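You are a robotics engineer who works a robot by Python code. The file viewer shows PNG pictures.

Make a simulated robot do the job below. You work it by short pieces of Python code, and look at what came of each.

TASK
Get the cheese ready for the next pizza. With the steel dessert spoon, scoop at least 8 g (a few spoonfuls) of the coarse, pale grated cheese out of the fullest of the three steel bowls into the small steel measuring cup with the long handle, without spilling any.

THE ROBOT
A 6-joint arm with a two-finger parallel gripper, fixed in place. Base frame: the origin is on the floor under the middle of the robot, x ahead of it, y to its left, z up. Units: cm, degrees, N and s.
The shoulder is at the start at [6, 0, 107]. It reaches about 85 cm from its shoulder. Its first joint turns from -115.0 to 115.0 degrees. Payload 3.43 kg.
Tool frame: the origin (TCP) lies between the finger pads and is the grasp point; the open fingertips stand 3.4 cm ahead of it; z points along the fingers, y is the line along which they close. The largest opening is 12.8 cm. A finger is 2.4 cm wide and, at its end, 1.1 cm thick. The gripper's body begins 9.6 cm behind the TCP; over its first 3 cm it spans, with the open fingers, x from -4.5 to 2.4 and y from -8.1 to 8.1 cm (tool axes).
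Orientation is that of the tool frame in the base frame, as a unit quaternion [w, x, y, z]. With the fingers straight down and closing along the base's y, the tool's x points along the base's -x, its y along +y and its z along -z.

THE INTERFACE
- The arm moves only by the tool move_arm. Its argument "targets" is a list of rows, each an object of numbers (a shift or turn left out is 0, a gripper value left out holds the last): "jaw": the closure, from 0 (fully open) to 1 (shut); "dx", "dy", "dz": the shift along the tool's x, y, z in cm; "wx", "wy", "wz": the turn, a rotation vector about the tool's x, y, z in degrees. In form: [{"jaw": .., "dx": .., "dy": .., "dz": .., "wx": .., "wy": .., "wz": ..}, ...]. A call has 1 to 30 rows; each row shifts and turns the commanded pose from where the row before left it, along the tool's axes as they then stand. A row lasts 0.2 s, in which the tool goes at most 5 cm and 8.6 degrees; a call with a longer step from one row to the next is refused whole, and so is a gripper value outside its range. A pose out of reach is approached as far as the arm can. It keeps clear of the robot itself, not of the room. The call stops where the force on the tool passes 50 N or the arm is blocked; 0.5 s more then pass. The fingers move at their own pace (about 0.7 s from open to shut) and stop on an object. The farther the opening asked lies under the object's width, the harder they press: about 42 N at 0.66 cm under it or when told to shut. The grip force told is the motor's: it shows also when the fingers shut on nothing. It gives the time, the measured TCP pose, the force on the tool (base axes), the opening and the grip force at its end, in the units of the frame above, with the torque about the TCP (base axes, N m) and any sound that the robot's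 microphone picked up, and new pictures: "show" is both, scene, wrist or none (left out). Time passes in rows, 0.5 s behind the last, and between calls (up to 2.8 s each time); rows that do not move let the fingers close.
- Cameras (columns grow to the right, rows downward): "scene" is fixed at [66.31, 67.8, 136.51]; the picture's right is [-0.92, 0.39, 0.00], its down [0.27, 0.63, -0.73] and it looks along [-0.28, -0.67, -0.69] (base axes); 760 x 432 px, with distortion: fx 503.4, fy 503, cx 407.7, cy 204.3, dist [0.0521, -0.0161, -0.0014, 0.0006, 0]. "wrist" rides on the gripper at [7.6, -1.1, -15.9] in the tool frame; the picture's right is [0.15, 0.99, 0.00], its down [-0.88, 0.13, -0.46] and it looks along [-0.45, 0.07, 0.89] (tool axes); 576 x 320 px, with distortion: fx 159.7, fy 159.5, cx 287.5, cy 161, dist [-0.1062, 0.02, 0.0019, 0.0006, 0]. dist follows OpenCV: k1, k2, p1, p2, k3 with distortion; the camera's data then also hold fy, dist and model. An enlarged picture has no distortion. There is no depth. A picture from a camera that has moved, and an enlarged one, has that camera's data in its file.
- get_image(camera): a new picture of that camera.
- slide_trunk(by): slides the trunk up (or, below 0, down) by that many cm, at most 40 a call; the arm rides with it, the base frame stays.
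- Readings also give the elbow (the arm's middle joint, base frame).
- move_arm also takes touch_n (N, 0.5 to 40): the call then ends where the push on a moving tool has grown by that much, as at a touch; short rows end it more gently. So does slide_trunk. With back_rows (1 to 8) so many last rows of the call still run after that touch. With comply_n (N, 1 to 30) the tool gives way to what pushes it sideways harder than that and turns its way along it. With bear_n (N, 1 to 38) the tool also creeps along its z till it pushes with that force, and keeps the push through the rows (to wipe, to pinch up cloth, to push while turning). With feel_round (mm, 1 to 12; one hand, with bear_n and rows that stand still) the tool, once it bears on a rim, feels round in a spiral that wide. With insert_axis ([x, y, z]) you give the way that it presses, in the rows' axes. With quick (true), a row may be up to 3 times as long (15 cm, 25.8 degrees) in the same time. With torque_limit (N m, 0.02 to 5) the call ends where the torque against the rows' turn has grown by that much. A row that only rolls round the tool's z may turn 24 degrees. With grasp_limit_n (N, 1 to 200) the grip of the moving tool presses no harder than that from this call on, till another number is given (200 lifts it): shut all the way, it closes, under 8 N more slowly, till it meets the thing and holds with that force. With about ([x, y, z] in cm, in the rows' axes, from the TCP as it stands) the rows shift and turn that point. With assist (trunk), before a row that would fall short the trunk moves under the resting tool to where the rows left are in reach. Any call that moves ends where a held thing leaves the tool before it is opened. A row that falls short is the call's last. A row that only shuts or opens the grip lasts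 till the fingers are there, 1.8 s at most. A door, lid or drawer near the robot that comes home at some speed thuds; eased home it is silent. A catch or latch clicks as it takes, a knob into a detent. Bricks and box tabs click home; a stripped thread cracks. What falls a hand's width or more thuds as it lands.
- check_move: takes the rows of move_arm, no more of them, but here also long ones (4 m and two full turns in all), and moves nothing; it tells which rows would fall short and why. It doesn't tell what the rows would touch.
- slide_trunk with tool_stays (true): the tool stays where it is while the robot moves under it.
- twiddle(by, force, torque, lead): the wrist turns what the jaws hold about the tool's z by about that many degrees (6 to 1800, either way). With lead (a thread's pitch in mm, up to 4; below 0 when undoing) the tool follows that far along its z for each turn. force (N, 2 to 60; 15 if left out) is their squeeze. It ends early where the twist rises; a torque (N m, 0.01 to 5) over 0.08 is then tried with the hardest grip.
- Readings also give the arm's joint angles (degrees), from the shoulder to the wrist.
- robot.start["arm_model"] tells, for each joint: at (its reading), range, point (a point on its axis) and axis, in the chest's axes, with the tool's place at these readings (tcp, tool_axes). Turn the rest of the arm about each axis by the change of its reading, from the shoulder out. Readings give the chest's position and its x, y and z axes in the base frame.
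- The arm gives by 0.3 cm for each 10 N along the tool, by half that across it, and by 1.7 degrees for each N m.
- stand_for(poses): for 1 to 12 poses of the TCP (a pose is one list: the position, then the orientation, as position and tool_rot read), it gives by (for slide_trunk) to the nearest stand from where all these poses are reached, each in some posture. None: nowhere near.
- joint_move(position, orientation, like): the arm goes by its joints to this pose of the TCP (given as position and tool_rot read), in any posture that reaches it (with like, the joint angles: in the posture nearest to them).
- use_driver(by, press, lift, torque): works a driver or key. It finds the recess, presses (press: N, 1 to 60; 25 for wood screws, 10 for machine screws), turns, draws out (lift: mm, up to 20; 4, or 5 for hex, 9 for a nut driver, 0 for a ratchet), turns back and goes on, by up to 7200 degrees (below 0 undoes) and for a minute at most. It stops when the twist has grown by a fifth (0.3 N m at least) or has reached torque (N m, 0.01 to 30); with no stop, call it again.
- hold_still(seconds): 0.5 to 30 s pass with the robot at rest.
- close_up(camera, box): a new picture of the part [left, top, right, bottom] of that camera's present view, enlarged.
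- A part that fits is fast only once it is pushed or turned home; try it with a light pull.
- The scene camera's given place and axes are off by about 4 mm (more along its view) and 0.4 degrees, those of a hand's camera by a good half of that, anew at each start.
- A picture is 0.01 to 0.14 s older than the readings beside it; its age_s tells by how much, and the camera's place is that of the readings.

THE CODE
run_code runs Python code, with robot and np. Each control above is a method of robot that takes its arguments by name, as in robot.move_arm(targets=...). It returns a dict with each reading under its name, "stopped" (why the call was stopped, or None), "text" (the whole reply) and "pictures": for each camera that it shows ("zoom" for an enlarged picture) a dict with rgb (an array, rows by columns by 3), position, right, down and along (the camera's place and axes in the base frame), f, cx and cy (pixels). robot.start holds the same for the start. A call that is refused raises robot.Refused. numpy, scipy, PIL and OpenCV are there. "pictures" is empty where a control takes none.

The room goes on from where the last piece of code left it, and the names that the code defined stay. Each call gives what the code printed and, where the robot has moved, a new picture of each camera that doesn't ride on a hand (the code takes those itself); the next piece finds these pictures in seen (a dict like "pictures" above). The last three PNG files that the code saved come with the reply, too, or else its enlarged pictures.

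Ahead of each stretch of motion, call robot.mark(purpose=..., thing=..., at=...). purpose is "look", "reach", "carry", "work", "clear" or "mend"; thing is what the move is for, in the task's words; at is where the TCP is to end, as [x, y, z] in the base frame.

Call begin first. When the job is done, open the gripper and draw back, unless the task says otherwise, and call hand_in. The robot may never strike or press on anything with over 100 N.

Request:
begin()

```text
The code runs in /workdir/runs/start0.
t: 0.0
position: [42.84, -11.23, 99.9]
tool_rot: [-0.001, 0.0, 1.0, 0.0]
wrist_force: [-0.2, -0.2, 0.1]
moment: [-0.01, -0.02, -0.01]
opening: 12.77
gripper_force: 0.0
joint angles: [17.0, 12.4, 0.0, 103.9, 0.0, 63.8, -17.0]
elbow: [15.51, -3.09, 135.1]
trunk travel left (down, up): [-75.0, 24.0]
chest position: [-0.05, -0.01, 107.01]
chest axes: [[1.0, 0.0, 0.0], [0.0, 1.0, 0.0], [0.0, 0.0, 1.0]]
at 0 s; pictures: scene
```

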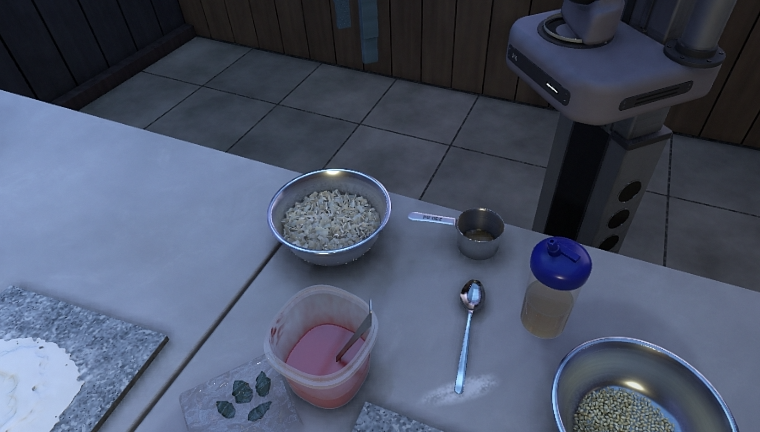

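```python
from PIL import Image
import json
print(robot.start.keys())
print(robot.start['arm_model'])
sc=robot.start['pictures']['scene']
print({k:v for k,v in sc.items() if k!='rgb'})
w=robot.get_image(camera='wrist')
print(w['text'])
wp=w['pictures']['wrist']
print({k:v for k,v in wp.items() if k!='rgb'})
Image.fromarray(wp['rgb']).resize((1152,640),Image.LANCZOS).save('w0.png')
z=robot.close_up(camera='scene',box=[250,150,530,310])
Image.fromarray(z['pictures']['zoom']['rgb']).save('z0.png')
print({k:v for k,v in z['pictures']['zoom'].items() if k!='rgb'}, z['pictures']['zoom']['rgb'].shape)
z=robot.close_up(camera='scene',box=[380,260,600,420])
Image.fromarray(z['pictures']['zoom']['rgb']).save('z1.png')
```

```text
dict_keys(['stopped', 'text', 't', 'position', 'tool_rot', 'wrist_force', 'moment', 'opening', 'gripper_force', 'joint angles', 'elbow', 'trunk travel left (down, up)', 'chest position', 'chest axes', 'pictures', 'arm_model'])
{'at': [16.96, 12.36, 0.0, 103.88, 0.0, 63.77, -16.97], 'range': [[-112.0, 112.0], [-18.0, 155.0], [0.0, 0.0], [2.0, 147.0], [-164.0, 164.0], [-115.0, 115.0], [-172.0, 172.0]], 'point': [[6.0, 0.0, -10.0], [6.0, 0.0, 0.0], [7.82, -0.56, 8.7], [15.35, -2.85, 28.26], [25.15, -5.84, 27.11], [42.83, -11.23, 18.0], [42.83, -11.23, 11.0]], 'axis': [[0.0, 0.0, -1.0], [0.2917, 0.9565, 0.0], [0.0, 0.0, 0.0], [0.2917, 0.9565, 0.0], [0.8579, -0.2617, -0.4421], [0.2917, 0.9565, 0.0], [-0.0001, 0.0, -1.0]], 'slides': [False, False, False, False, False, False, False], 'tcp': [42.82, -11.23, -7.1], 'tool_axes': [[-1.0, -0.0001, 0.0001], [-0.0001, 1.0, 0.0], [-0.0001, 0.0, -1.0]]}
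{'position': array([ 66.31,  67.8 , 136.51]), 'right': array([-0.922 ,  0.3871,  0.    ]), 'down': array([ 0.2657,  0.6329, -0.7272]), 'along': array([-0.2815, -0.6705, -0.6864]), 'f': 503.4, 'cx': 407.7, 'cy': 204.3, 'fy': 503.0, 'dist': array([ 0.0521, -0.0161, -0.0014,  0.0006,  0.    ]), 'model': 'radial', 'age_s': 0.097}
taken
{'position': array([ 35.44, -12.56, 115.96]), 'right': array([-1.467e-01,  9.892e-01, -3.000e-04]), 'down': array([0.8805, 0.1307, 0.4556]), 'along': array([ 0.4507,  0.0666, -0.8902]), 'f': 159.7, 'cx': 287.5, 'cy': 161.0, 'fy': 159.5, 'dist': array([-0.1062,  0.02  ,  0.0019,  0.0006,  0.    ]), 'model': 'radial', 'age_s': 0.106}
{'position': array([ 66.31,  67.8 , 136.51]), 'right': array([-0.922 ,  0.3871,  0.    ]), 'down': array([ 0.2657,  0.6329, -0.7272]), 'along': array([-0.2815, -0.6705, -0.6864]), 'f': 1367.3, 'cx': 427.6, 'cy': 147.3, 'age_s': 0.097} (434, 760, 3)
at 0 s; pictures: w0.png, z0.png, z1.png
```

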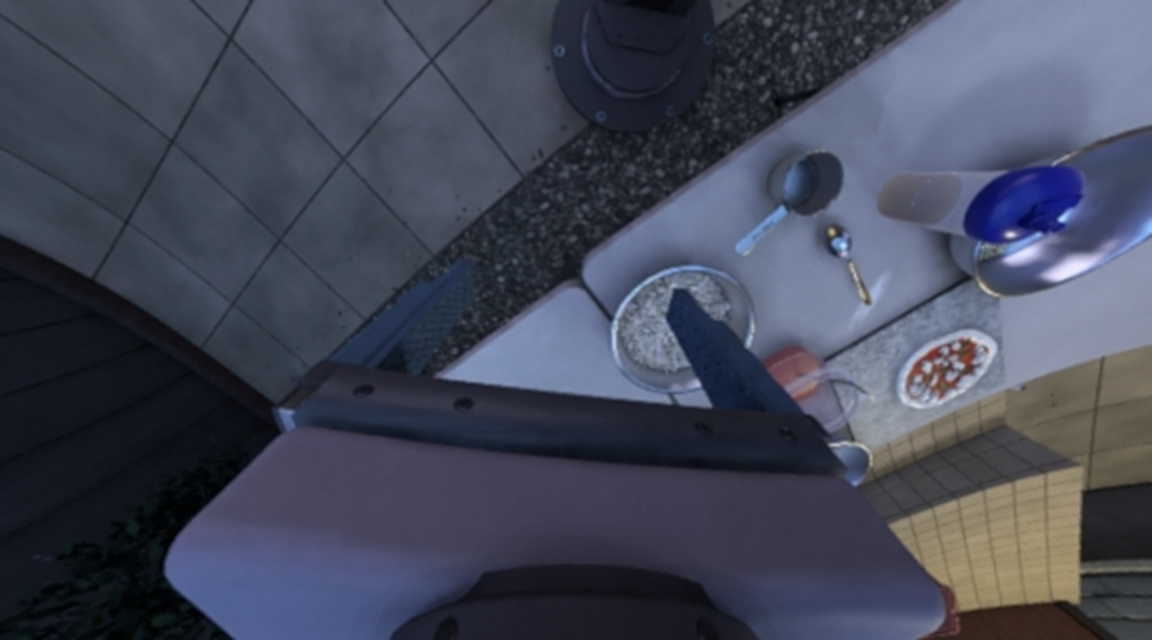

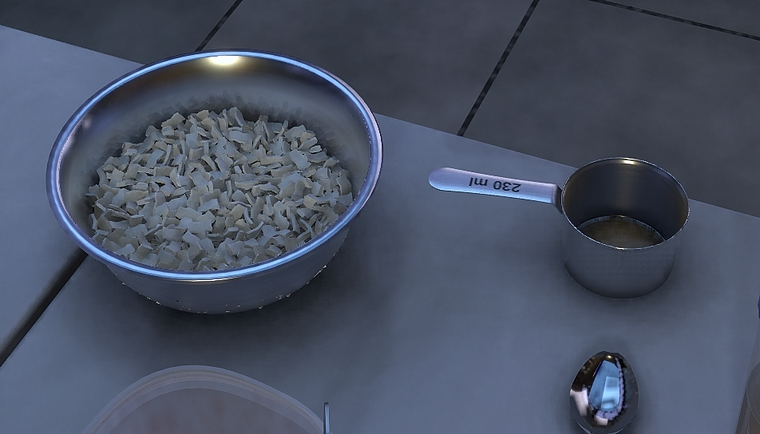

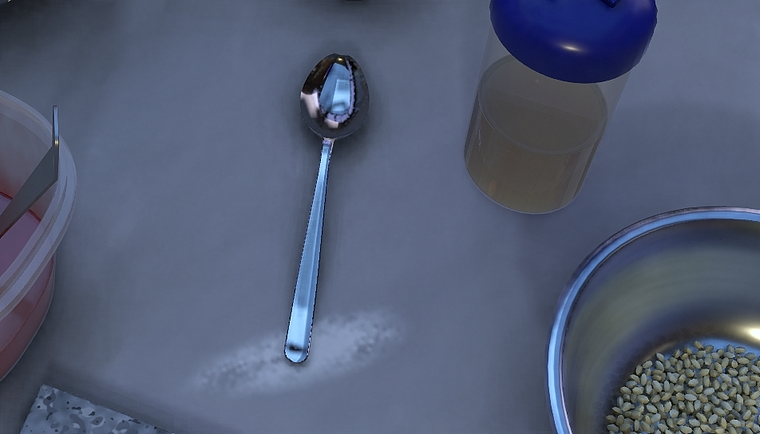

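```python
import cv2
from scipy.spatial.transform import Rotation as Rot
def ray(p,u,v):
    if 'dist' in p and p.get('dist') is not None:
        K=np.array([[p['f'],0,p['cx']],[0,p.get('fy',p['f']),p['cy']],[0,0,1]])
        x,y=cv2.undistortPointsIter(np.array([[[u,v]]],float),K,np.array(p['dist']),None,None,(cv2.TERM_CRITERIA_COUNT|cv2.TERM_CRITERIA_EPS,100,1e-9))[0,0]
    else:
        x=(u-p['cx'])/p['f'];y=(v-p['cy'])/p.get('fy',p['f'])
    d=np.array(p['along'])+x*np.array(p['right'])+y*np.array(p['down'])
    return np.array(p['position'],float),d/np.linalg.norm(d)
def onz(p,u,v,z):
    o,d=ray(p,u,v);return o+d*(z-o[2])/d[2]
def proj(p,X):
    X=np.atleast_2d(np.array(X,float))-np.array(p['position'])
    c=np.stack([X@p['right'],X@p['down'],X@p['along']],1)
    K=np.array([[p['f'],0,p['cx']],[0,p.get('fy',p['f']),p['cy']],[0,0,1]])
    dist=np.array(p['dist']) if p.get('dist') is not None else np.zeros(5)
    return cv2.projectPoints(c,np.zeros(3),np.zeros(3),K,dist)[0][:,0]
def tri(*obs):
    A=np.zeros((3,3));b=np.zeros(3);rs=[]
    for p,u,v in obs:
        o,d=ray(p,u,v);M=np.eye(3)-np.outer(d,d);A+=M;b+=M@o;rs.append((o,M))
    X=np.linalg.solve(A,b)
    return X,[round(float(np.linalg.norm(M@(X-o))),2) for o,M in rs]
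def zoom(cam,box,name,gain=1.0,scale=1):
    z=robot.close_up(camera=cam,box=box)['pictures']['zoom']
    a=z['rgb']
    if gain!=1: a=(255*(a/255.)**(1/gain)).astype(np.uint8)
    im=Image.fromarray(a)
    if scale!=1: im=im.resize((int(im.width*scale),int(im.height*scale)),Image.LANCZOS)
    im.save(name+'.png')
    return z
np.set_printoptions(precision=2,suppress=True)
wA=zoom('wrist',[360,65,460,160],'a',1.2)
wB=zoom('wrist',[295,115,395,205],'b',1.2)
wC=zoom('wrist',[370,40,576,260],'c',1.2)
for q in (wA,wB,wC): print(q['rgb'].shape,{k:v for k,v in q.items() if k!='rgb'})
```

```text
(320, 576, 3) {'position': array([ 35.44, -12.56, 115.96]), 'right': array([-0.15,  0.99, -0.  ]), 'down': array([0.88, 0.13, 0.46]), 'along': array([ 0.45,  0.07, -0.89]), 'f': 461.8, 'cx': -107.1, 'cy': 323.1, 'age_s': 0.106}
(320, 576, 3) {'position': array([ 35.44, -12.56, 115.96]), 'right': array([-0.15,  0.99, -0.  ]), 'down': array([0.88, 0.13, 0.46]), 'along': array([ 0.45,  0.07, -0.89]), 'f': 535.6, 'cx': 84.2, 'cy': 164.3, 'age_s': 0.106}
(320, 576, 3) {'position': array([ 35.44, -12.56, 115.96]), 'right': array([-0.15,  0.99, -0.  ]), 'down': array([0.88, 0.13, 0.46]), 'along': array([ 0.45,  0.07, -0.89]), 'f': 199.7, 'cx': 118.1, 'cy': 177.7, 'age_s': 0.106}
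at 0 s; pictures: a.png, b.png, c.png
```

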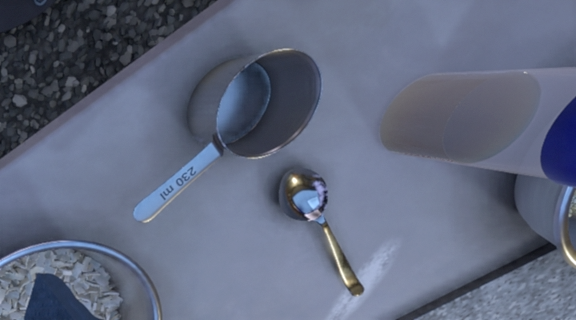

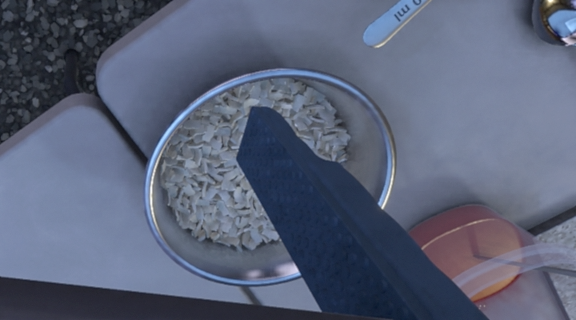

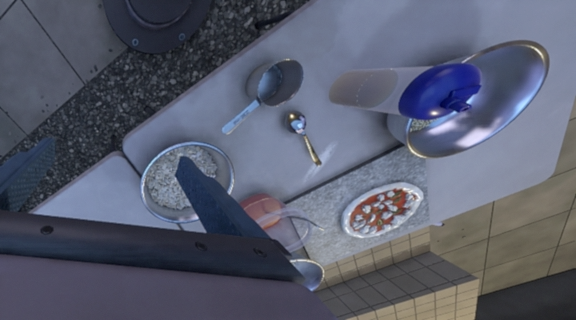

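```python
sA=zoom('scene',[420,268,530,408],'a',1.2)
sB=zoom('scene',[400,190,520,270],'b',1.2)
sC=zoom('scene',[255,160,405,275],'c',1.2)
for q in (sA,sB,sC): print(q['rgb'].shape,{k:v for k,v in q.items() if k in('f','cx','cy')})
```

```text
(434, 760, 3) {'f': 1573.1, 'cx': 170.5, 'cy': -198.9}
(434, 760, 3) {'f': 2733.0, 'cx': 96.8, 'cy': 77.4}
(434, 760, 3) {'f': 1900.6, 'cx': 672.1, 'cy': 167.1}
at 0 s; pictures: a.png, b.png, c.png
```

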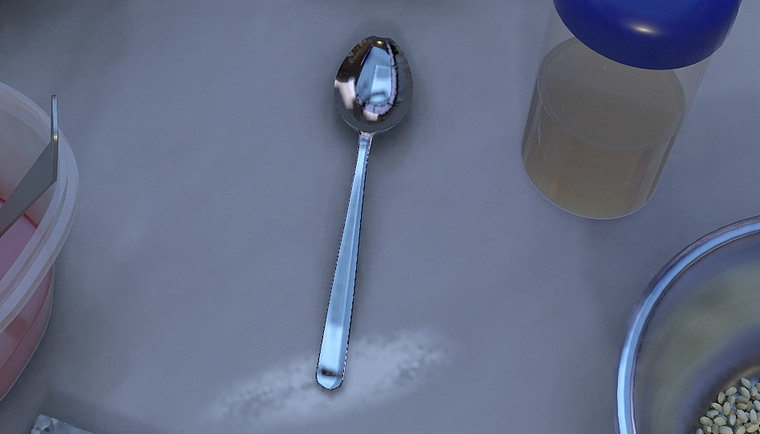

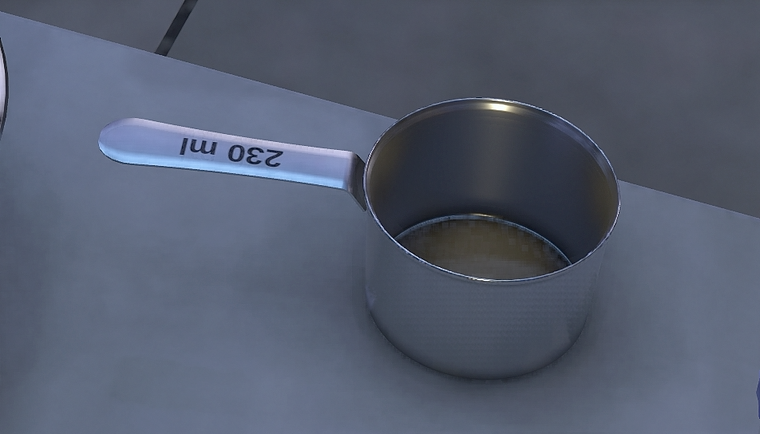

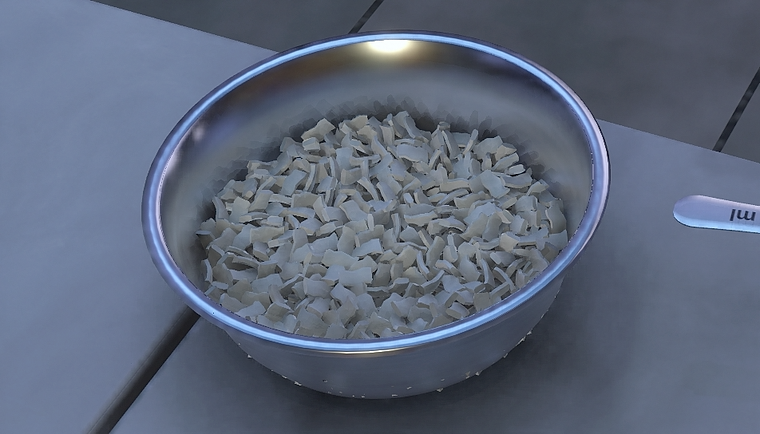

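```python
print('spoon end',tri((sA,329,389),(wA,358,294)))
print('spoon neck',tri((sA,366,134),(wA,321,221)))
print('spoon tip',tri((sA,378,37),(wA,291,168)))
print('cup handle tip',tri((sB,99,140),(wA,137,219)))
print('cup handle root',tri((sB,352,170),(wA,216,148)))
from scipy.optimize import least_squares
def fitcircle(obs,x0):
    def res(x):
        r=[]
        for p,pts in obs:
            for u,v in pts:
                X=onz(p,u,v,x[2]); r.append(np.hypot(X[0]-x[0],X[1]-x[1])-x[3])
        return r
    s=least_squares(res,x0);return s.x,np.array(s.fun)
print('cup rim',fitcircle([(sB,[(364,185),(490,98),(620,200),(495,283),(400,248),(400,122),(580,130),(590,252)]),(wA,[(288,48),(321,82),(255,158),(217,125),(238,73),(300,131)])],[37,10,80,4]))
print('bowl rim',fitcircle([(sC,[(142,215),(390,31),(610,175),(360,352),(200,100),(550,70),(540,291),(200,316)]),(wB,[(145,195),(285,69),(397,165),(250,286),(190,105),(360,92),(175,255)])],[50,-5,80,9]))
```

```text
spoon end (array([47.53, 40.3 , 70.02]), [0.32, 0.32])
spoon neck (array([40.48, 30.13, 71.82]), [0.34, 0.34])
spoon tip (array([36.62, 24.85, 71.39]), [0.04, 0.04])
cup handle tip (array([42.42, 10.52, 75.17]), [0.21, 0.21])
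cup handle root (array([35.68, 14.83, 75.11]), [0.33, 0.33])
cup rim (array([32.  , 17.31, 75.28,  3.96]), array([-0.24,  0.15,  0.29,  0.07, -0.14, -0.18,  0.28,  0.1 , -0.36,
       -0.35,  0.38,  0.21, -0.12, -0.09]))
bowl rim (array([54.73,  5.77, 77.63, 10.27]), array([-0.02,  0.12,  0.27,  0.06, -0.  ,  0.31,  0.12,  0.2 ,  0.03,
       -0.22, -0.21,  0.01, -0.03, -0.39, -0.27]))
at 0 s; pictures: none, as the robot has not moved
```

```python
f1=zoom('scene',[300,0,420,75],'a',1.6)
f2=zoom('wrist',[395,205,455,255],'b',1.3,1.5)
f3=zoom('wrist',[150,115,290,205],'c',1.6,1.5)
print({k:v for k,v in f1.items() if k in('f','cx','cy')})
print(proj(f1,[[42.84,-11.23+s*6.4,96.5] for s in (1,-1)]))
```

```text
{'f': 2956.7, 'cx': 658.3, 'cy': 1189.2}
[[426.97 363.71]
 [288.33 179.06]]
at 0 s; pictures: a.png, b.png, c.png
```

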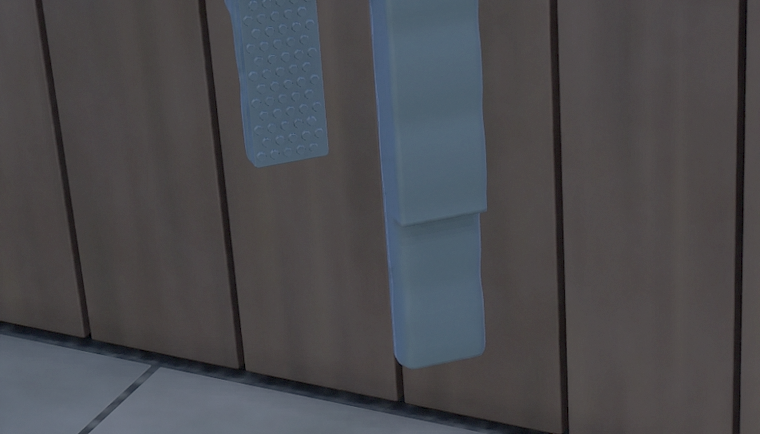

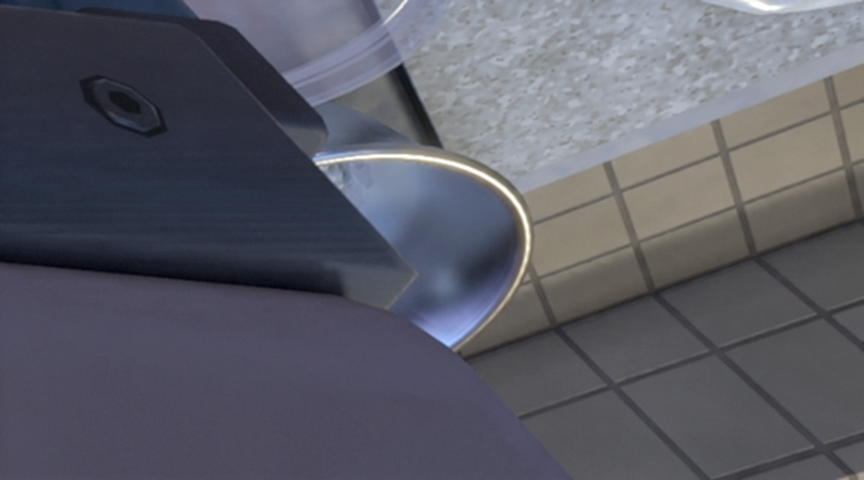

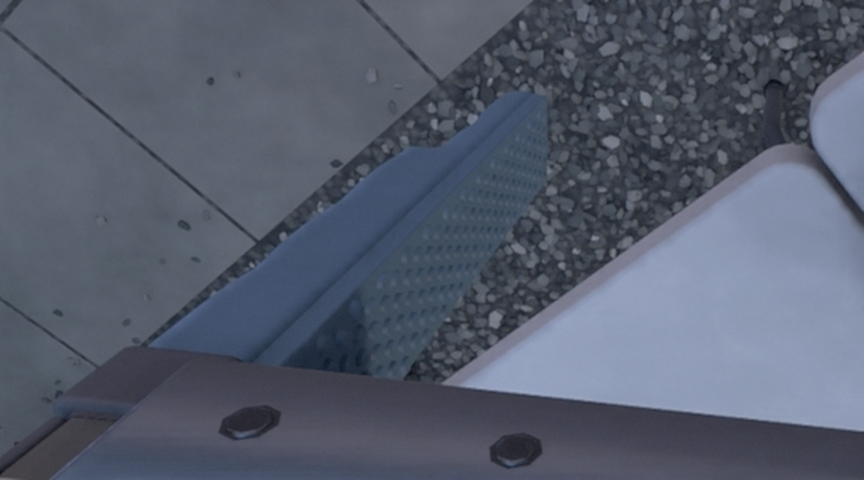

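```python
print('bottle top',tri((sc,553,246),(wp,520,108)))
print('bottle base',onz(sc,542,325,70),onz(wp,450,98,70))
print('tub utensil',tri((sc,370,300),(wp,433,198)))
for uv in [(265,345),(320,286),(378,320),(320,388)]: print('tub rim',onz(sc,*uv,81))
for uv in [(552,395),(620,338),(735,425)]: print('bowl2 rim',onz(sc,*uv,80))
def Rtool(psi,a,roll=0):
    p,a_=np.radians(psi),np.radians(a)
    s=np.array([np.cos(p),np.sin(p),0]);up=np.array([0,0,1.])
    z=-up*np.cos(a_)+s*np.sin(a_);x=s*np.cos(a_)+up*np.sin(a_)
    return np.stack([x,np.cross(z,x),z],1)
def q2R(q): return Rot.from_quat([q[1],q[2],q[3],q[0]]).as_matrix()
def R2q(R):
    q=Rot.from_matrix(R).as_quat();return [q[3],q[0],q[1],q[2]]
AM=robot.start['arm_model']
def fk(q,chest=np.array([-0.05,-0.01,107.01])):
    T=np.eye(4)
    for i in range(7):
        ax=np.array(AM['axis'][i])
        if np.linalg.norm(ax)<.5: continue
        R=Rot.from_rotvec(ax/np.linalg.norm(ax)*np.radians(q[i]-AM['at'][i])).as_matrix()
        M=np.eye(4);M[:3,:3]=R;p=np.array(AM['point'][i]);M[:3,3]=p-R@p;T=T@M
    return (T@np.r_[AM['tcp'],1])[:3]+chest,T[:3,:3]@np.array(AM['tool_axes']).T
def ik(P,R,q0,chest=np.array([-0.05,-0.01,107.01])):
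    def res(q):
        p,r=fk(q,chest);return np.r_[p-P,20*Rot.from_matrix(r.T@R).as_rotvec(),1e-3*q[2]]
    s=least_squares(res,q0);return s.x,s.cost
q0=np.array(AM['at'])
for name,tip,psi,a in [('grasp',[44.8,36.5,70.5],234.7,20),('dig',[62,15,82],225,-25),('level',[61,12,82],225,20),('cup',[40,25,79],225,20),('dump',[35,21,87],225,-55),('dig205',[65,10,82],205,-25),('level205',[63,10,82],205,20),('cup205',[42,22,79],205,20),('dump205',[36,19,87],205,-55)]:
    R=Rtool(psi,a);P=np.array(tip)-3.4*R[:,2]
    print(name,P,*ik(P,R,q0))
```

```text
bottle top (array([31.4 , 33.89, 86.56]), [0.15, 0.15])
bottle base [30.54 35.57 70.  ] [30.65 35.48 70.  ]
tub utensil (array([56.38, 31.3 , 84.71]), [0.27, 0.27])
tub rim [69.57 30.1  81.  ]
tub rim [60.92 23.96 81.  ]
tub rim [55.5  32.15 81.  ]
tub rim [64.82 38.14 81.  ]
bowl2 rim [40.21 48.78 80.  ]
bowl2 rim [27.95 45.74 80.  ]
bowl2 rim [23.73 59.12 80.  ]
grasp [45.47 37.45 73.69] [-45.    91.8    0.    13.31  -3.34  90.08  -9.39] 2.071084565965287
dig [60.98 13.98 85.08] [ -7.78  44.45  -0.    88.12  30.17  30.58 -61.14] 1.8869265512917984e-21
level [61.82 12.82 85.19] [-17.09  81.03   0.    13.31  -9.59  97.11 -28.69] 3.924456877360064
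cup [40.82 25.82 82.19] [-37.92  53.57   0.    74.77  -2.54  71.54  -5.85] 1.949131134886998e-24
dump [33.03 19.03 88.95] [-19.75  19.4   -0.   166.87 -23.62 -60.71  -3.07] 9.371435455949539e-28
dig205 [63.7   9.39 85.08] [ -5.84  45.12   0.    86.83  18.81  25.49 -34.58] 3.3782121557725025e-28
level205 [64.05 10.49 85.19] [-12.19  80.69   0.    13.31  -4.61  95.55 -13.29] 10.03686659906053
cup205 [43.05 22.49 82.19] [-30.2   53.62  -0.    74.66   1.87  71.66   4.3 ] 1.2240196561649463e-26
dump205 [33.48 17.82 88.95] [-45.79  19.41   0.   167.95  19.24 -61.91   2.95] 4.925164157398219e-18
at 0 s; pictures: none, as the robot has not moved
```

```python
print('bowl2',fitcircle([(sc,[(552,395),(620,337),(737,425),(572,352),(690,365),(555,425)]),(wC,[(408,148),(422,158),(549,65),(520,41),(480,52),(510,125)])],[30,55,80,11]))
for name,tip,psi,a in [('grasp',[44.8,36.5,70.5],234.7,7),('dig',[51,13,82],300,-38),('level',[51,13,82],300,7),('cup',[26.5,27,79],300,7),('dump',[29,22,86],300,-40),('dump',[31,19,87],300,-70)]:
    R=Rtool(psi,a);P=np.array(tip)-3.4*R[:,2]
    print(name,P,*ik(P,R,q0), 'wrist',P-25.1*R[:,2])
```

```text
bowl2 (array([30.67, 53.74, 76.74, 10.42]), array([-0.36,  0.24,  0.39, -0.21,  0.4 , -0.17,  0.3 ,  0.29, -0.48,
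       -0.38, -0.06,  0.04]))
grasp [45.04 36.84 73.87] [-43.92  72.94  -0.    50.1   -1.45  63.85 -10.07] 1.3573972506349188e-16 wrist [46.81 39.33 98.79]
dig [52.05 11.19 84.68] [   2.32   58.9    -0.     66.9    32.03   78.82 -135.68] 2.354143766212704e-23 wrist [ 59.77  -2.2  104.46]
level [50.79 13.36 85.37] [-20.3   38.77  -0.    93.26  -9.42  47.18 -93.34] 7.202550483799447e-22 wrist [ 49.26  16.01 110.29]
cup [26.29 27.36 82.37] [-57.93  27.95  -0.   121.49 -11.    34.35 -52.78] 1.5449524513527699e-26 wrist [ 24.76  30.01 107.29]
dump [30.09 20.11 88.6 ] [ -10.81   23.83   -0.    127.55   47.7    55.17 -146.56] 1.6824838000603613e-28 wrist [ 38.16   6.13 107.83]
dump [32.6  16.23 88.16] [   6.21   48.95   -0.    110.38   49.83   82.88 -163.32] 4.7196938824534e-24 wrist [44.39 -4.19 96.75]
at 0 s; pictures: none, as the robot has not moved
```

```python
from scipy.spatial.transform import Slerp
from scipy.interpolate import PchipInterpolator, CubicSpline
state={'P':np.array(robot.start['position']),'R':q2R(robot.start['tool_rot']),'last':robot.start}
def rows_from(poses,P0=None,R0=None):
    P=state['P'].copy() if P0 is None else P0.copy();R=state['R'].copy() if R0 is None else R0.copy();rows=[]
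    for ps in poses:
        p,r=ps[0],ps[1]
        d=R.T@(p-P);w=np.degrees(Rot.from_matrix(R.T@r).as_rotvec())
        row=dict(dx=float(d[0]),dy=float(d[1]),dz=float(d[2]),wx=float(w[0]),wy=float(w[1]),wz=float(w[2]))
        if len(ps)>2 and ps[2] is not None: row['jaw']=float(ps[2])
        rows.append(row);P=p;R=r
    return rows
def maxstep(rows): return max(np.linalg.norm([r['dx'],r['dy'],r['dz']]) for r in rows),max(np.linalg.norm([r['wx'],r['wy'],r['wz']]) for r in rows)
def upd(r,poses=None):
    state['last']=r;state['Pm']=np.array(r['position']);state['Rm']=q2R(r['tool_rot'])
    if poses is not None and not r['stopped']: state['P']=poses[-1][0].copy();state['R']=poses[-1][1].copy()
    else: state['P']=state['Pm'].copy();state['R']=state['Rm'].copy()
    print('t',r['t'],'stop',r['stopped'],'pos',r['position'],'err',state['Pm']-state['P'],np.degrees(Rot.from_matrix(state['R'].T@state['Rm']).as_rotvec()),'F',r['wrist_force'],'M',r['moment'],'open',r['opening'],r['gripper_force'],'q',r['joint angles'],[ (k,v) for k,v in r.items() if 'sound' in k])
def go(poses,**kw):
    r=robot.move_arm(targets=rows_from(poses),**kw);upd(r,poses);return r
def ease(n,k=0.3):
    t=np.linspace(0,1,1001);v=np.minimum(1,np.minimum(t,1-t)/k);v=np.sin(v*np.pi/2)**1.5
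    s=np.cumsum(v);s=(s-s[0])/(s[-1]-s[0]);return np.interp(np.arange(1,n+1)/n,t,s)
def bez(pts,u):
    pts=[np.array(p,float) for p in pts]
    while len(pts)>1: pts=[a*(1-u)+b*u for a,b in zip(pts[:-1],pts[1:])]
    return pts[0]
Rg=Rtool(234.7,7);tipg=np.array([44.8,36.5,70.3])
Ph=tipg-Rg[:,2]*(3.4+8)
sl=Slerp([0,1],Rot.from_matrix([state['R'],Rg]))
poses=[(bez([state['P'],[43.5,12,99],Ph+[0,-2,10],Ph],u),sl(min(1,u*1.1)).as_matrix(),0.72*min(1,u*1.3)) for u in ease(20,.25)]
rows=rows_from(poses);print(maxstep(rows),Ph)
print(robot.check_move(targets=rows)['text'])
robot.mark(purpose='reach',thing='steel dessert spoon',at=Ph.tolist())
r=go(poses,show='wrist');print(r['text'])
w1=r['pictures']['wrist']
Image.fromarray(w1['rgb']).resize((1152,640),Image.LANCZOS).save('a.png')
```

```text
(np.float64(4.375703944533406), np.float64(3.894090244475151)) [45.6  37.63 81.62]
every row is in reach
t 4.5 stop None pos [45.61, 37.69, 81.61] err [ 0.01  0.06 -0.01] [ 0.27 -0.28 -0.06] F [0.1, -0.3, -0.1] M [0.04, -0.01, -0.04] open 3.57 0.0 q [-44.3, 65.8, 0.0, 48.7, -1.5, 72.1, -9.9] []
t: 4.5
position: [45.61, 37.69, 81.61]
tool_rot: [-0.051, -0.459, 0.886, -0.029]
wrist_force: [0.1, -0.3, -0.1]
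moment: [0.04, -0.01, -0.04]
opening: 3.57
gripper_force: 0.0
joint angles: [-44.3, 65.8, 0.0, 48.7, -1.5, 72.1, -9.9]
elbow: [26.67, 19.85, 116.16]
joints allow a turn about the tool's z of: [180.0, -160.0]
trunk travel left (down, up): [-75.0, 24.0]
chest position: [-0.05, -0.01, 107.01]
chest axes: [[1.0, 0.0, 0.0], [0.0, 1.0, 0.0], [0.0, 0.0, 1.0]]
at 4 s; pictures: scene, a.png
```

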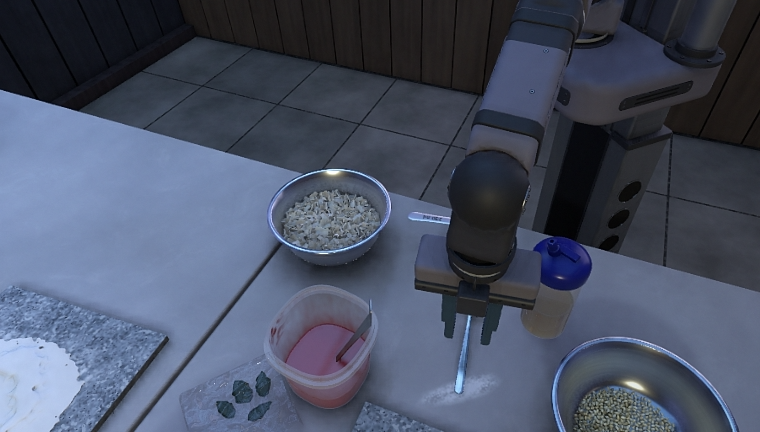

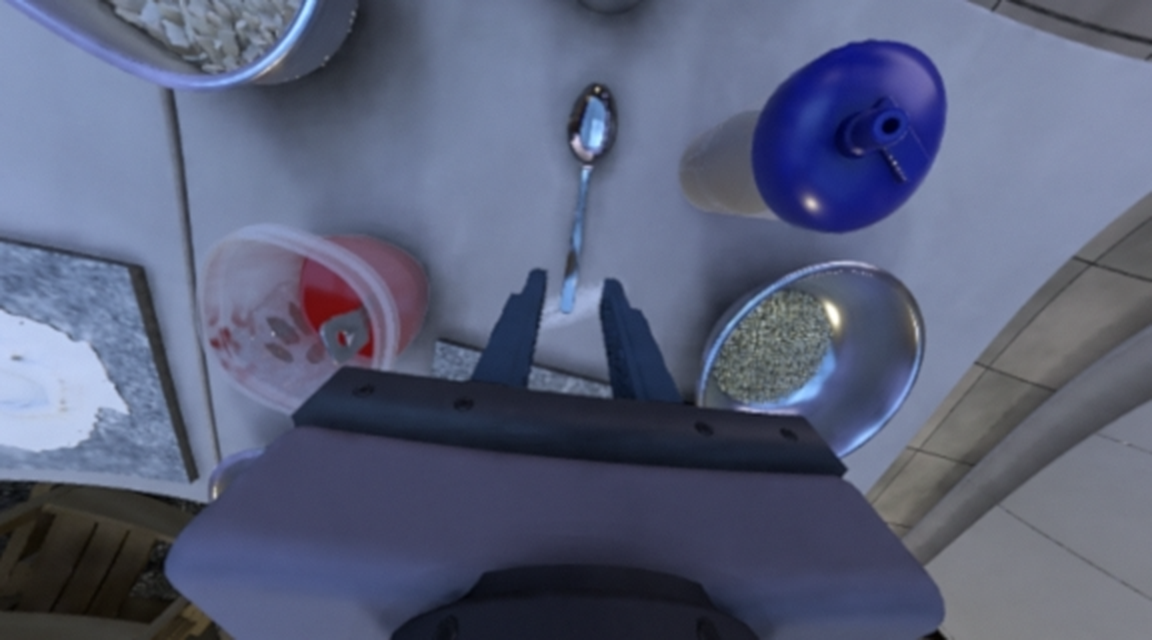

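```python
wD=zoom('wrist',[255,35,335,100],'a',1.2,2)
wE=zoom('wrist',[250,115,325,175],'b',1.2,2)
sD=zoom('scene',[420,290,520,400],'c',1.4,1.5)
for q in (wD,wE,sD): print(q['rgb'].shape,{k:v for k,v in q.items() if k!='rgb'})
```

```text
(320, 576, 3) {'position': array([43.3 , 32.38, 98.23]), 'right': array([-0.89,  0.45,  0.01]), 'down': array([0.43, 0.83, 0.35]), 'along': array([ 0.15,  0.32, -0.94]), 'f': 681.6, 'cx': 253.2, 'cy': 585.2, 'age_s': 0.127}
(320, 576, 3) {'position': array([43.3 , 32.38, 98.23]), 'right': array([-0.89,  0.45,  0.01]), 'down': array([0.43, 0.83, 0.35]), 'along': array([ 0.15,  0.32, -0.94]), 'f': 837.3, 'cx': 288.1, 'cy': 245.7, 'age_s': 0.127}
(434, 760, 3) {'position': array([ 66.31,  67.8 , 136.51]), 'right': array([-0.92,  0.39,  0.  ]), 'down': array([ 0.27,  0.63, -0.73]), 'along': array([-0.28, -0.67, -0.69]), 'f': 2003.0, 'cx': 133.1, 'cy': -340.4, 'age_s': 0.117}
at 4 s; pictures: a.png, b.png, c.png
```

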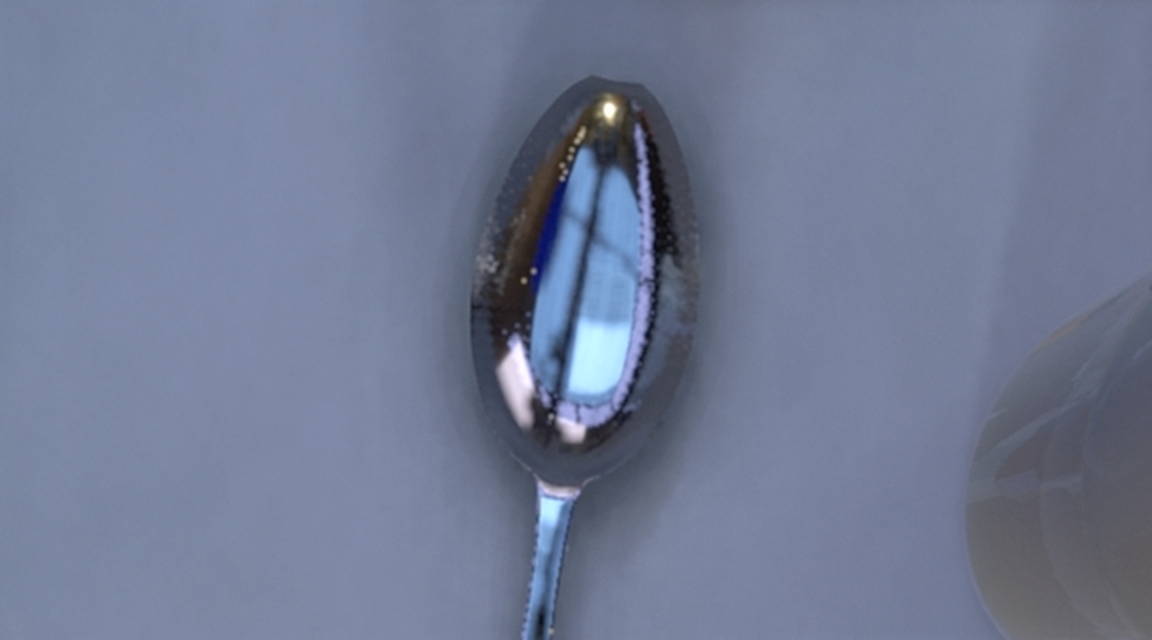

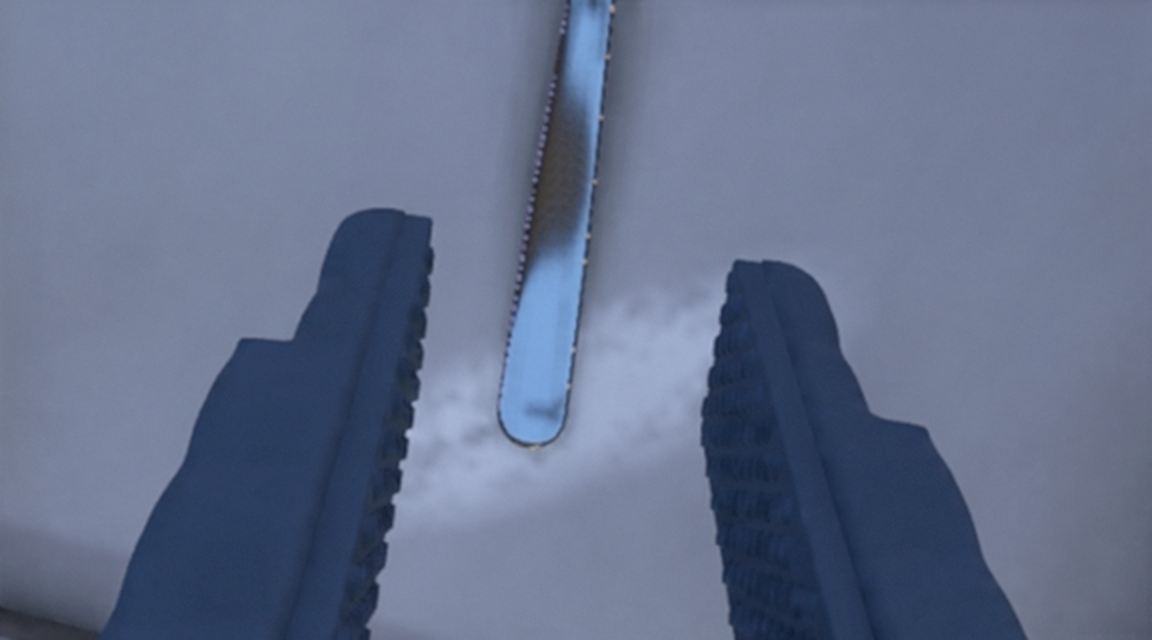

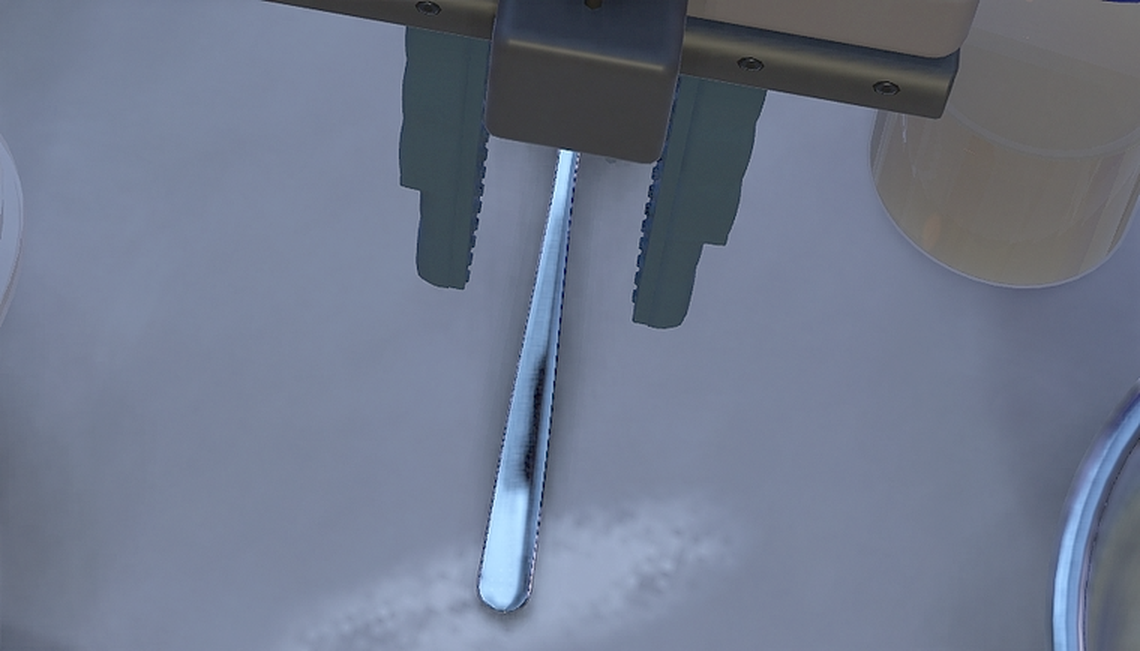

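```python
T0=(np.array(robot.start['position']),Rtool(180,0))
def camtool(p):
    # tool pose from wrist camera data
    Rc=np.stack([p['right'],p['down'],p['along']],1)
    R=Rc@RC_T.T;return np.array(p['position'])-R@PC_T,R
_Rc=np.stack([wp['right'],wp['down'],wp['along']],1)
_R0=Rot.from_rotvec([0,0,0]).as_matrix()@q2R(robot.start['tool_rot'])
RC_T=_R0.T@_Rc;PC_T=_R0.T@(wp['position']-T0[0]);print(RC_T,PC_T)
T0=camtool(wp);T1=camtool(wD);print(T1[0],R2q(T1[1]))
def corr(p,x):
    q=dict(p);Rc=np.stack([p['right'],p['down'],p['along']],1)
    isS=np.linalg.norm(np.array(p['position'])-sc['position'])<1
    d=x[:6] if isS else x[6:12]
    q['position']=np.array(p['position'])+Rc@d[:3]
    Rn=Rc@Rot.from_rotvec(np.radians(d[3:])).as_matrix()
    q['right'],q['down'],q['along']=Rn.T
    return q
pts={'end':[(sA,329,389.5),(wA,358.5,294.5),(wE,531/2,447/2),(sD,503/1.5,612/1.5)],
'neck':[(sA,366,133),(wA,321,220),(wD,559/2,486/2)],
'tip':[(sA,378,37),(wA,292,168),(wD,614/2,80/2)],
'htip':[(sB,99,140),(wA,137,219)],'hroot':[(sB,350,170),(wA,216,148)]}
known=[(wE,T1,[1.2,-1.785,3.4],431/2,218/2),(wE,T1,[1.2,1.785,3.4],735/2,262/2),
(sD,T1,[-1.2,-1.785,3.4],465/1.5,288/1.5),(sD,T1,[-1.2,1.785,3.4],633/1.5,320/1.5),
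(f1,T0,[-1.2,-6.385,3.4],257,167),(f1,T0,[1.2,-6.385,3.4],329,155),
(wB,T0,[1.2,6.385,3.4],251,107)]
def rr(p,u,v,X):
    o,d=ray(p,u,v);e=X-o;return e-d*(e@d)
def BA():
    names=list(pts);X0=np.concatenate([tri(*pts[n])[0] for n in names])
    def res(x):
        r=[x[:3]/np.array([.4,.4,.6]),x[3:6]/.4,x[6:9]/.2,x[9:12]/.25]
        for i,n in enumerate(names):
            for p,u,v in pts[n]: r.append(rr(corr(p,x),u,v,x[12+3*i:15+3*i])/.1)
        for p,T,l,u,v in known: r.append(rr(corr(p,x),u,v,T[0]+T[1]@np.array(l))/.12)
        return np.concatenate(r)
    s=least_squares(res,np.r_[np.zeros(12),X0]);
    print(s.x[:6],s.x[6:12]);print(s.fun[12:].reshape(-1,3)*.1)
    return s.x[:12],{n:s.x[12+3*i:15+3*i] for i,n in enumerate(names)}
CX,PT=BA();print(PT)
```

```text
[[ 0.15 -0.88 -0.45]
 [ 0.99  0.13  0.07]
 [ 0.   -0.46  0.89]] [  7.43  -1.33 -16.05]
[45.4  37.57 81.4 ] [np.float64(-0.05285861677357326), np.float64(-0.4584672676601479), np.float64(0.8866645663321505), np.float64(-0.02897719669053839)]
[-0.25  0.22 -0.2  -0.25  0.03  0.16] [ 0.29 -0.19  0.07 -0.03  0.    0.1 ]
[[ 0.03 -0.01 -0.  ]
 [-0.1   0.04  0.02]
 [ 0.02 -0.03 -0.01]
 [ 0.05  0.   -0.02]
 [ 0.02 -0.06  0.03]
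 [-0.09 -0.01 -0.02]
 [ 0.07  0.07 -0.01]
 [-0.15  0.1   0.  ]
 [ 0.29 -0.06 -0.04]
 [-0.14 -0.03  0.04]
 [-0.02  0.01  0.  ]
 [ 0.02 -0.01 -0.  ]
 [ 0.05 -0.02 -0.01]
 [-0.05  0.02  0.01]
 [-0.07  0.02 -0.01]
 [ 0.01 -0.05 -0.01]
 [-0.04  0.03 -0.01]
 [ 0.07 -0.04 -0.01]
 [ 0.04 -0.   -0.02]
 [-0.02 -0.    0.01]
 [-0.04  0.02 -0.  ]]
{'end': array([47.73, 40.8 , 69.74]), 'neck': array([40.54, 30.43, 71.44]), 'tip': array([36.83, 25.34, 71.02]), 'htip': array([42.56, 10.9 , 74.74]), 'hroot': array([35.83, 15.2 , 74.7 ])}
at 4 s; pictures: none, as the robot has not moved
```

```python
T0=(np.array(robot.start['position']),q2R(robot.start['tool_rot']));T1=(state['Pm'].copy(),state['Rm'].copy())
for p,T in((wp,T0),(wA,T0),(w1,T1),(wD,T1),(wE,T1)):
    Rc=np.stack([p['right'],p['down'],p['along']],1)
    print(T[1].T@(p['position']-T[0]),np.round((T[1].T@Rc).T.ravel(),4).tolist())
known=[(wE,T1,[1.2,-1.785,3.4],431/2,218/2),(wE,T1,[1.2,1.785,3.4],735/2,262/2),
(sD,T1,[-1.2,-1.785,3.4],465/1.5,288/1.5),(sD,T1,[-1.2,1.785,3.4],633/1.5,320/1.5),
(f1,T0,[-1.2,-6.385,3.4],257,167),(f1,T0,[1.2,-6.385,3.4],329,155),
(wB,T0,[1.2,6.385,3.4],251,107)]
CX,PT=BA();print(PT)
```

```text
[  7.43  -1.33 -16.05] [0.1467, 0.9892, 0.0006, -0.8796, 0.1307, -0.4574, -0.4525, 0.0666, 0.8893]
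[  7.43  -1.33 -16.05] [0.1467, 0.9892, 0.0006, -0.8796, 0.1307, -0.4574, -0.4525, 0.0666, 0.8893]
[  7.58  -1.25 -15.84] [0.1453, 0.9894, -0.0017, -0.8813, 0.1286, -0.4547, -0.4497, 0.0676, 0.8906]
[  7.58  -1.25 -15.84] [0.1453, 0.9894, -0.0017, -0.8813, 0.1286, -0.4547, -0.4497, 0.0676, 0.8906]
[  7.58  -1.25 -15.84] [0.1453, 0.9894, -0.0017, -0.8813, 0.1286, -0.4547, -0.4497, 0.0676, 0.8906]
[-0.29  0.23 -0.27 -0.28  0.    0.29] [ 0.19 -0.06  0.01 -0.07  0.03  0.08]
[[ 0.02 -0.   -0.  ]
 [-0.08  0.05  0.03]
 [ 0.02 -0.06 -0.01]
 [ 0.04  0.01 -0.02]
 [ 0.01 -0.06  0.03]
 [-0.09 -0.01 -0.02]
 [ 0.08  0.06 -0.01]
 [-0.15  0.09  0.01]
 [ 0.29 -0.06 -0.05]
 [-0.14 -0.03  0.04]
 [ 0.01 -0.   -0.  ]
 [-0.01  0.    0.  ]
 [ 0.06 -0.02 -0.01]
 [-0.06  0.02  0.01]
 [ 0.01  0.08  0.01]
 [ 0.08  0.01  0.  ]
 [-0.02  0.02 -0.01]
 [ 0.07 -0.04 -0.01]
 [ 0.03  0.   -0.02]
 [-0.03  0.    0.02]
 [-0.15  0.05 -0.03]]
{'end': array([47.88, 40.86, 69.79]), 'neck': array([40.67, 30.49, 71.45]), 'tip': array([36.96, 25.39, 71.01]), 'htip': array([42.68, 10.92, 74.73]), 'hroot': array([35.94, 15.23, 74.68])}
at 4 s; pictures: none, as the robot has not moved
```

```python
Rg=Rtool(234.8,7);tipg=np.array([45.35,37.32,69.8])
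Pg=tipg-Rg[:,2]*3.4
P1=Pg+[0,0,0.9]
poses=[(bez([state['P'],P1+[0,0,3],P1],u),Rg,0.72+0.06*u) for u in ease(7,.4)]
robot.mark(purpose='reach',thing='steel dessert spoon',at=Pg.tolist())
r=go(poses)
poses=[(P1-[0,0,0.15*i],Rg) for i in range(1,11)]
r=go(poses,touch_n=2.5)
print(r['text'])
print('tip',state['Pm']+state['Rm']@[0,0,3.4])
wF=zoom('wrist',[250,110,325,175],'a',1.3,2)
sF=zoom('scene',[420,310,520,410],'b',1.4,1.5)
```

```text
t 6.4 stop None pos [45.75, 37.68, 74.12] err [0.16 0.02 0.05] [ 0.21  0.08 -0.06] F [-0.4, -0.1, 0.6] M [-0.01, 0.0, 0.0] open 2.85 0.1 q [-44.2, 75.5, 0.0, 44.4, -1.6, 67.1, -9.8] []
t 8.3 stop stopped in row 6: the force on the tool changed by as much as was asked; the commanded pose now lies on the row's line, as far along as the tool got pos [45.61, 37.56, 73.62] err [0. 0. 0.] [0. 0. 0.] F [0.1, 0.3, 0.6] M [-0.02, 0.03, -0.01] open 2.85 0.0 q [-44.2, 76.6, 0.0, 43.2, -1.6, 67.1, -9.8] []
t: 8.3
position: [45.61, 37.56, 73.62]
tool_rot: [-0.054, -0.46, 0.886, -0.03]
wrist_force: [0.1, 0.3, 0.6]
moment: [-0.02, 0.03, -0.01]
opening: 2.85
gripper_force: 0.0
joint angles: [-44.2, 76.6, 0.0, 43.2, -1.6, 67.1, -9.8]
elbow: [27.26, 20.4, 110.52]
joints allow a turn about the tool's z of: [180.0, -160.0]
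trunk travel left (down, up): [-75.0, 24.0]
chest position: [-0.05, -0.01, 107.01]
chest axes: [[1.0, 0.0, 0.0], [0.0, 1.0, 0.0], [0.0, 0.0, 1.0]]
stopped in row 6: the force on the tool changed by as much as was asked; the commanded pose now lies on the row's line, as far along as the tool got
tip [45.38 37.21 70.25]
at 8 s; pictures: scene, a.png, b.png
```

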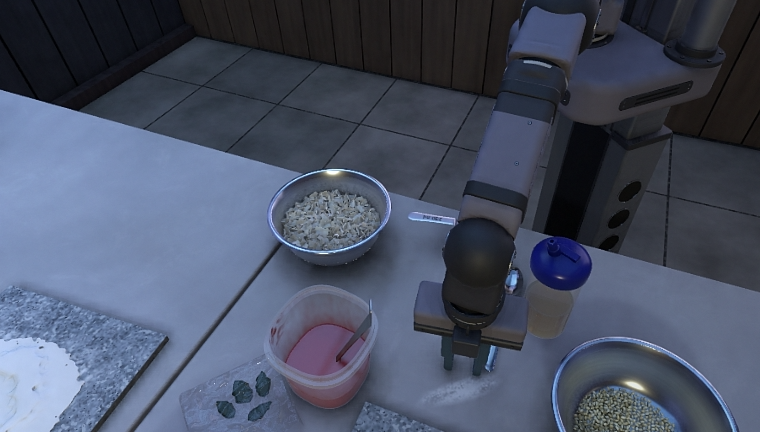

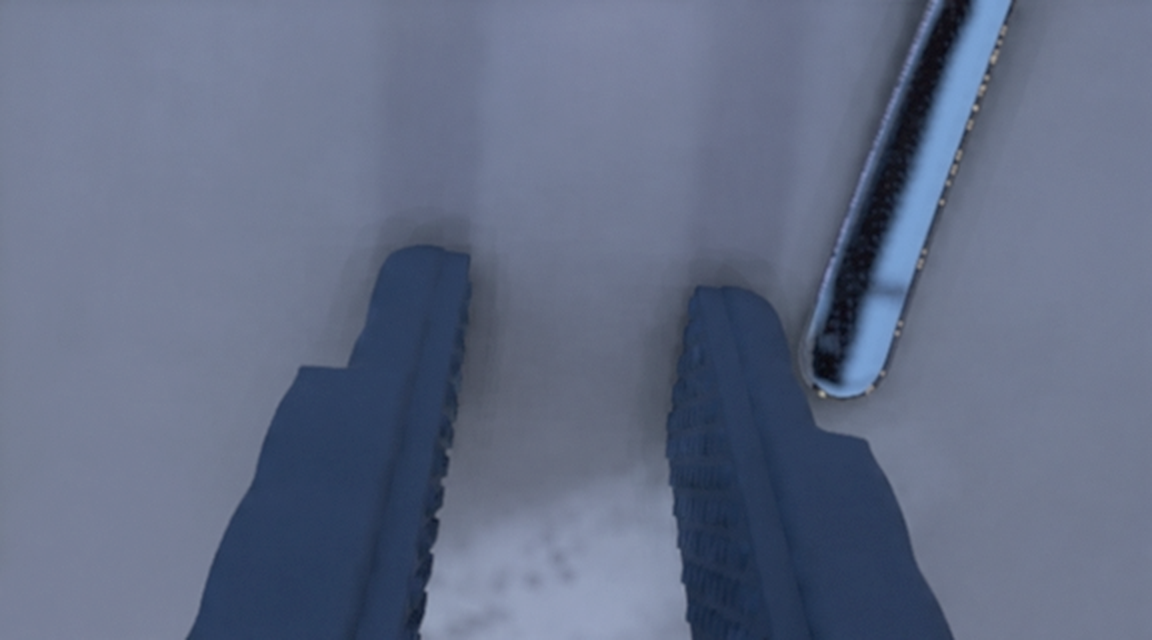

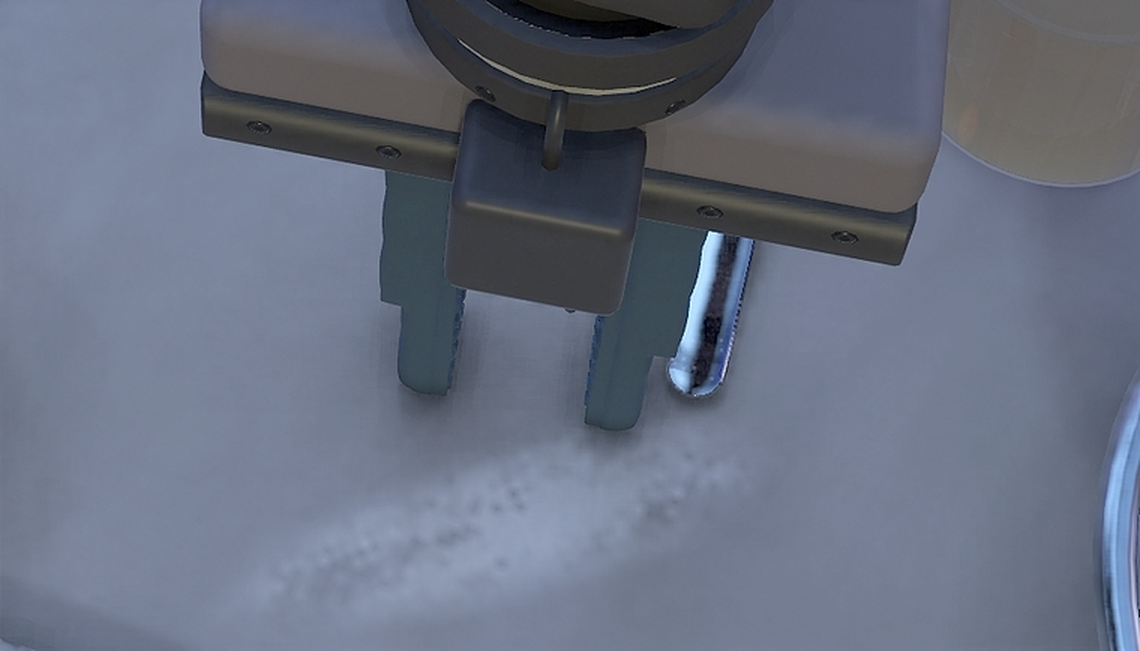

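```python
w2=robot.get_image(camera='wrist')['pictures']['wrist']
Image.fromarray(w2['rgb']).resize((1152,640),Image.LANCZOS).save('a.png')
wG=zoom('wrist',[280,5,400,165],'b',1.3,2)
sG=zoom('scene',[450,230,590,390],'c',1.4,1.5)
T2=(state['Pm'].copy(),state['Rm'].copy())
```

```text
at 8 s; pictures: a.png, b.png, c.png
```

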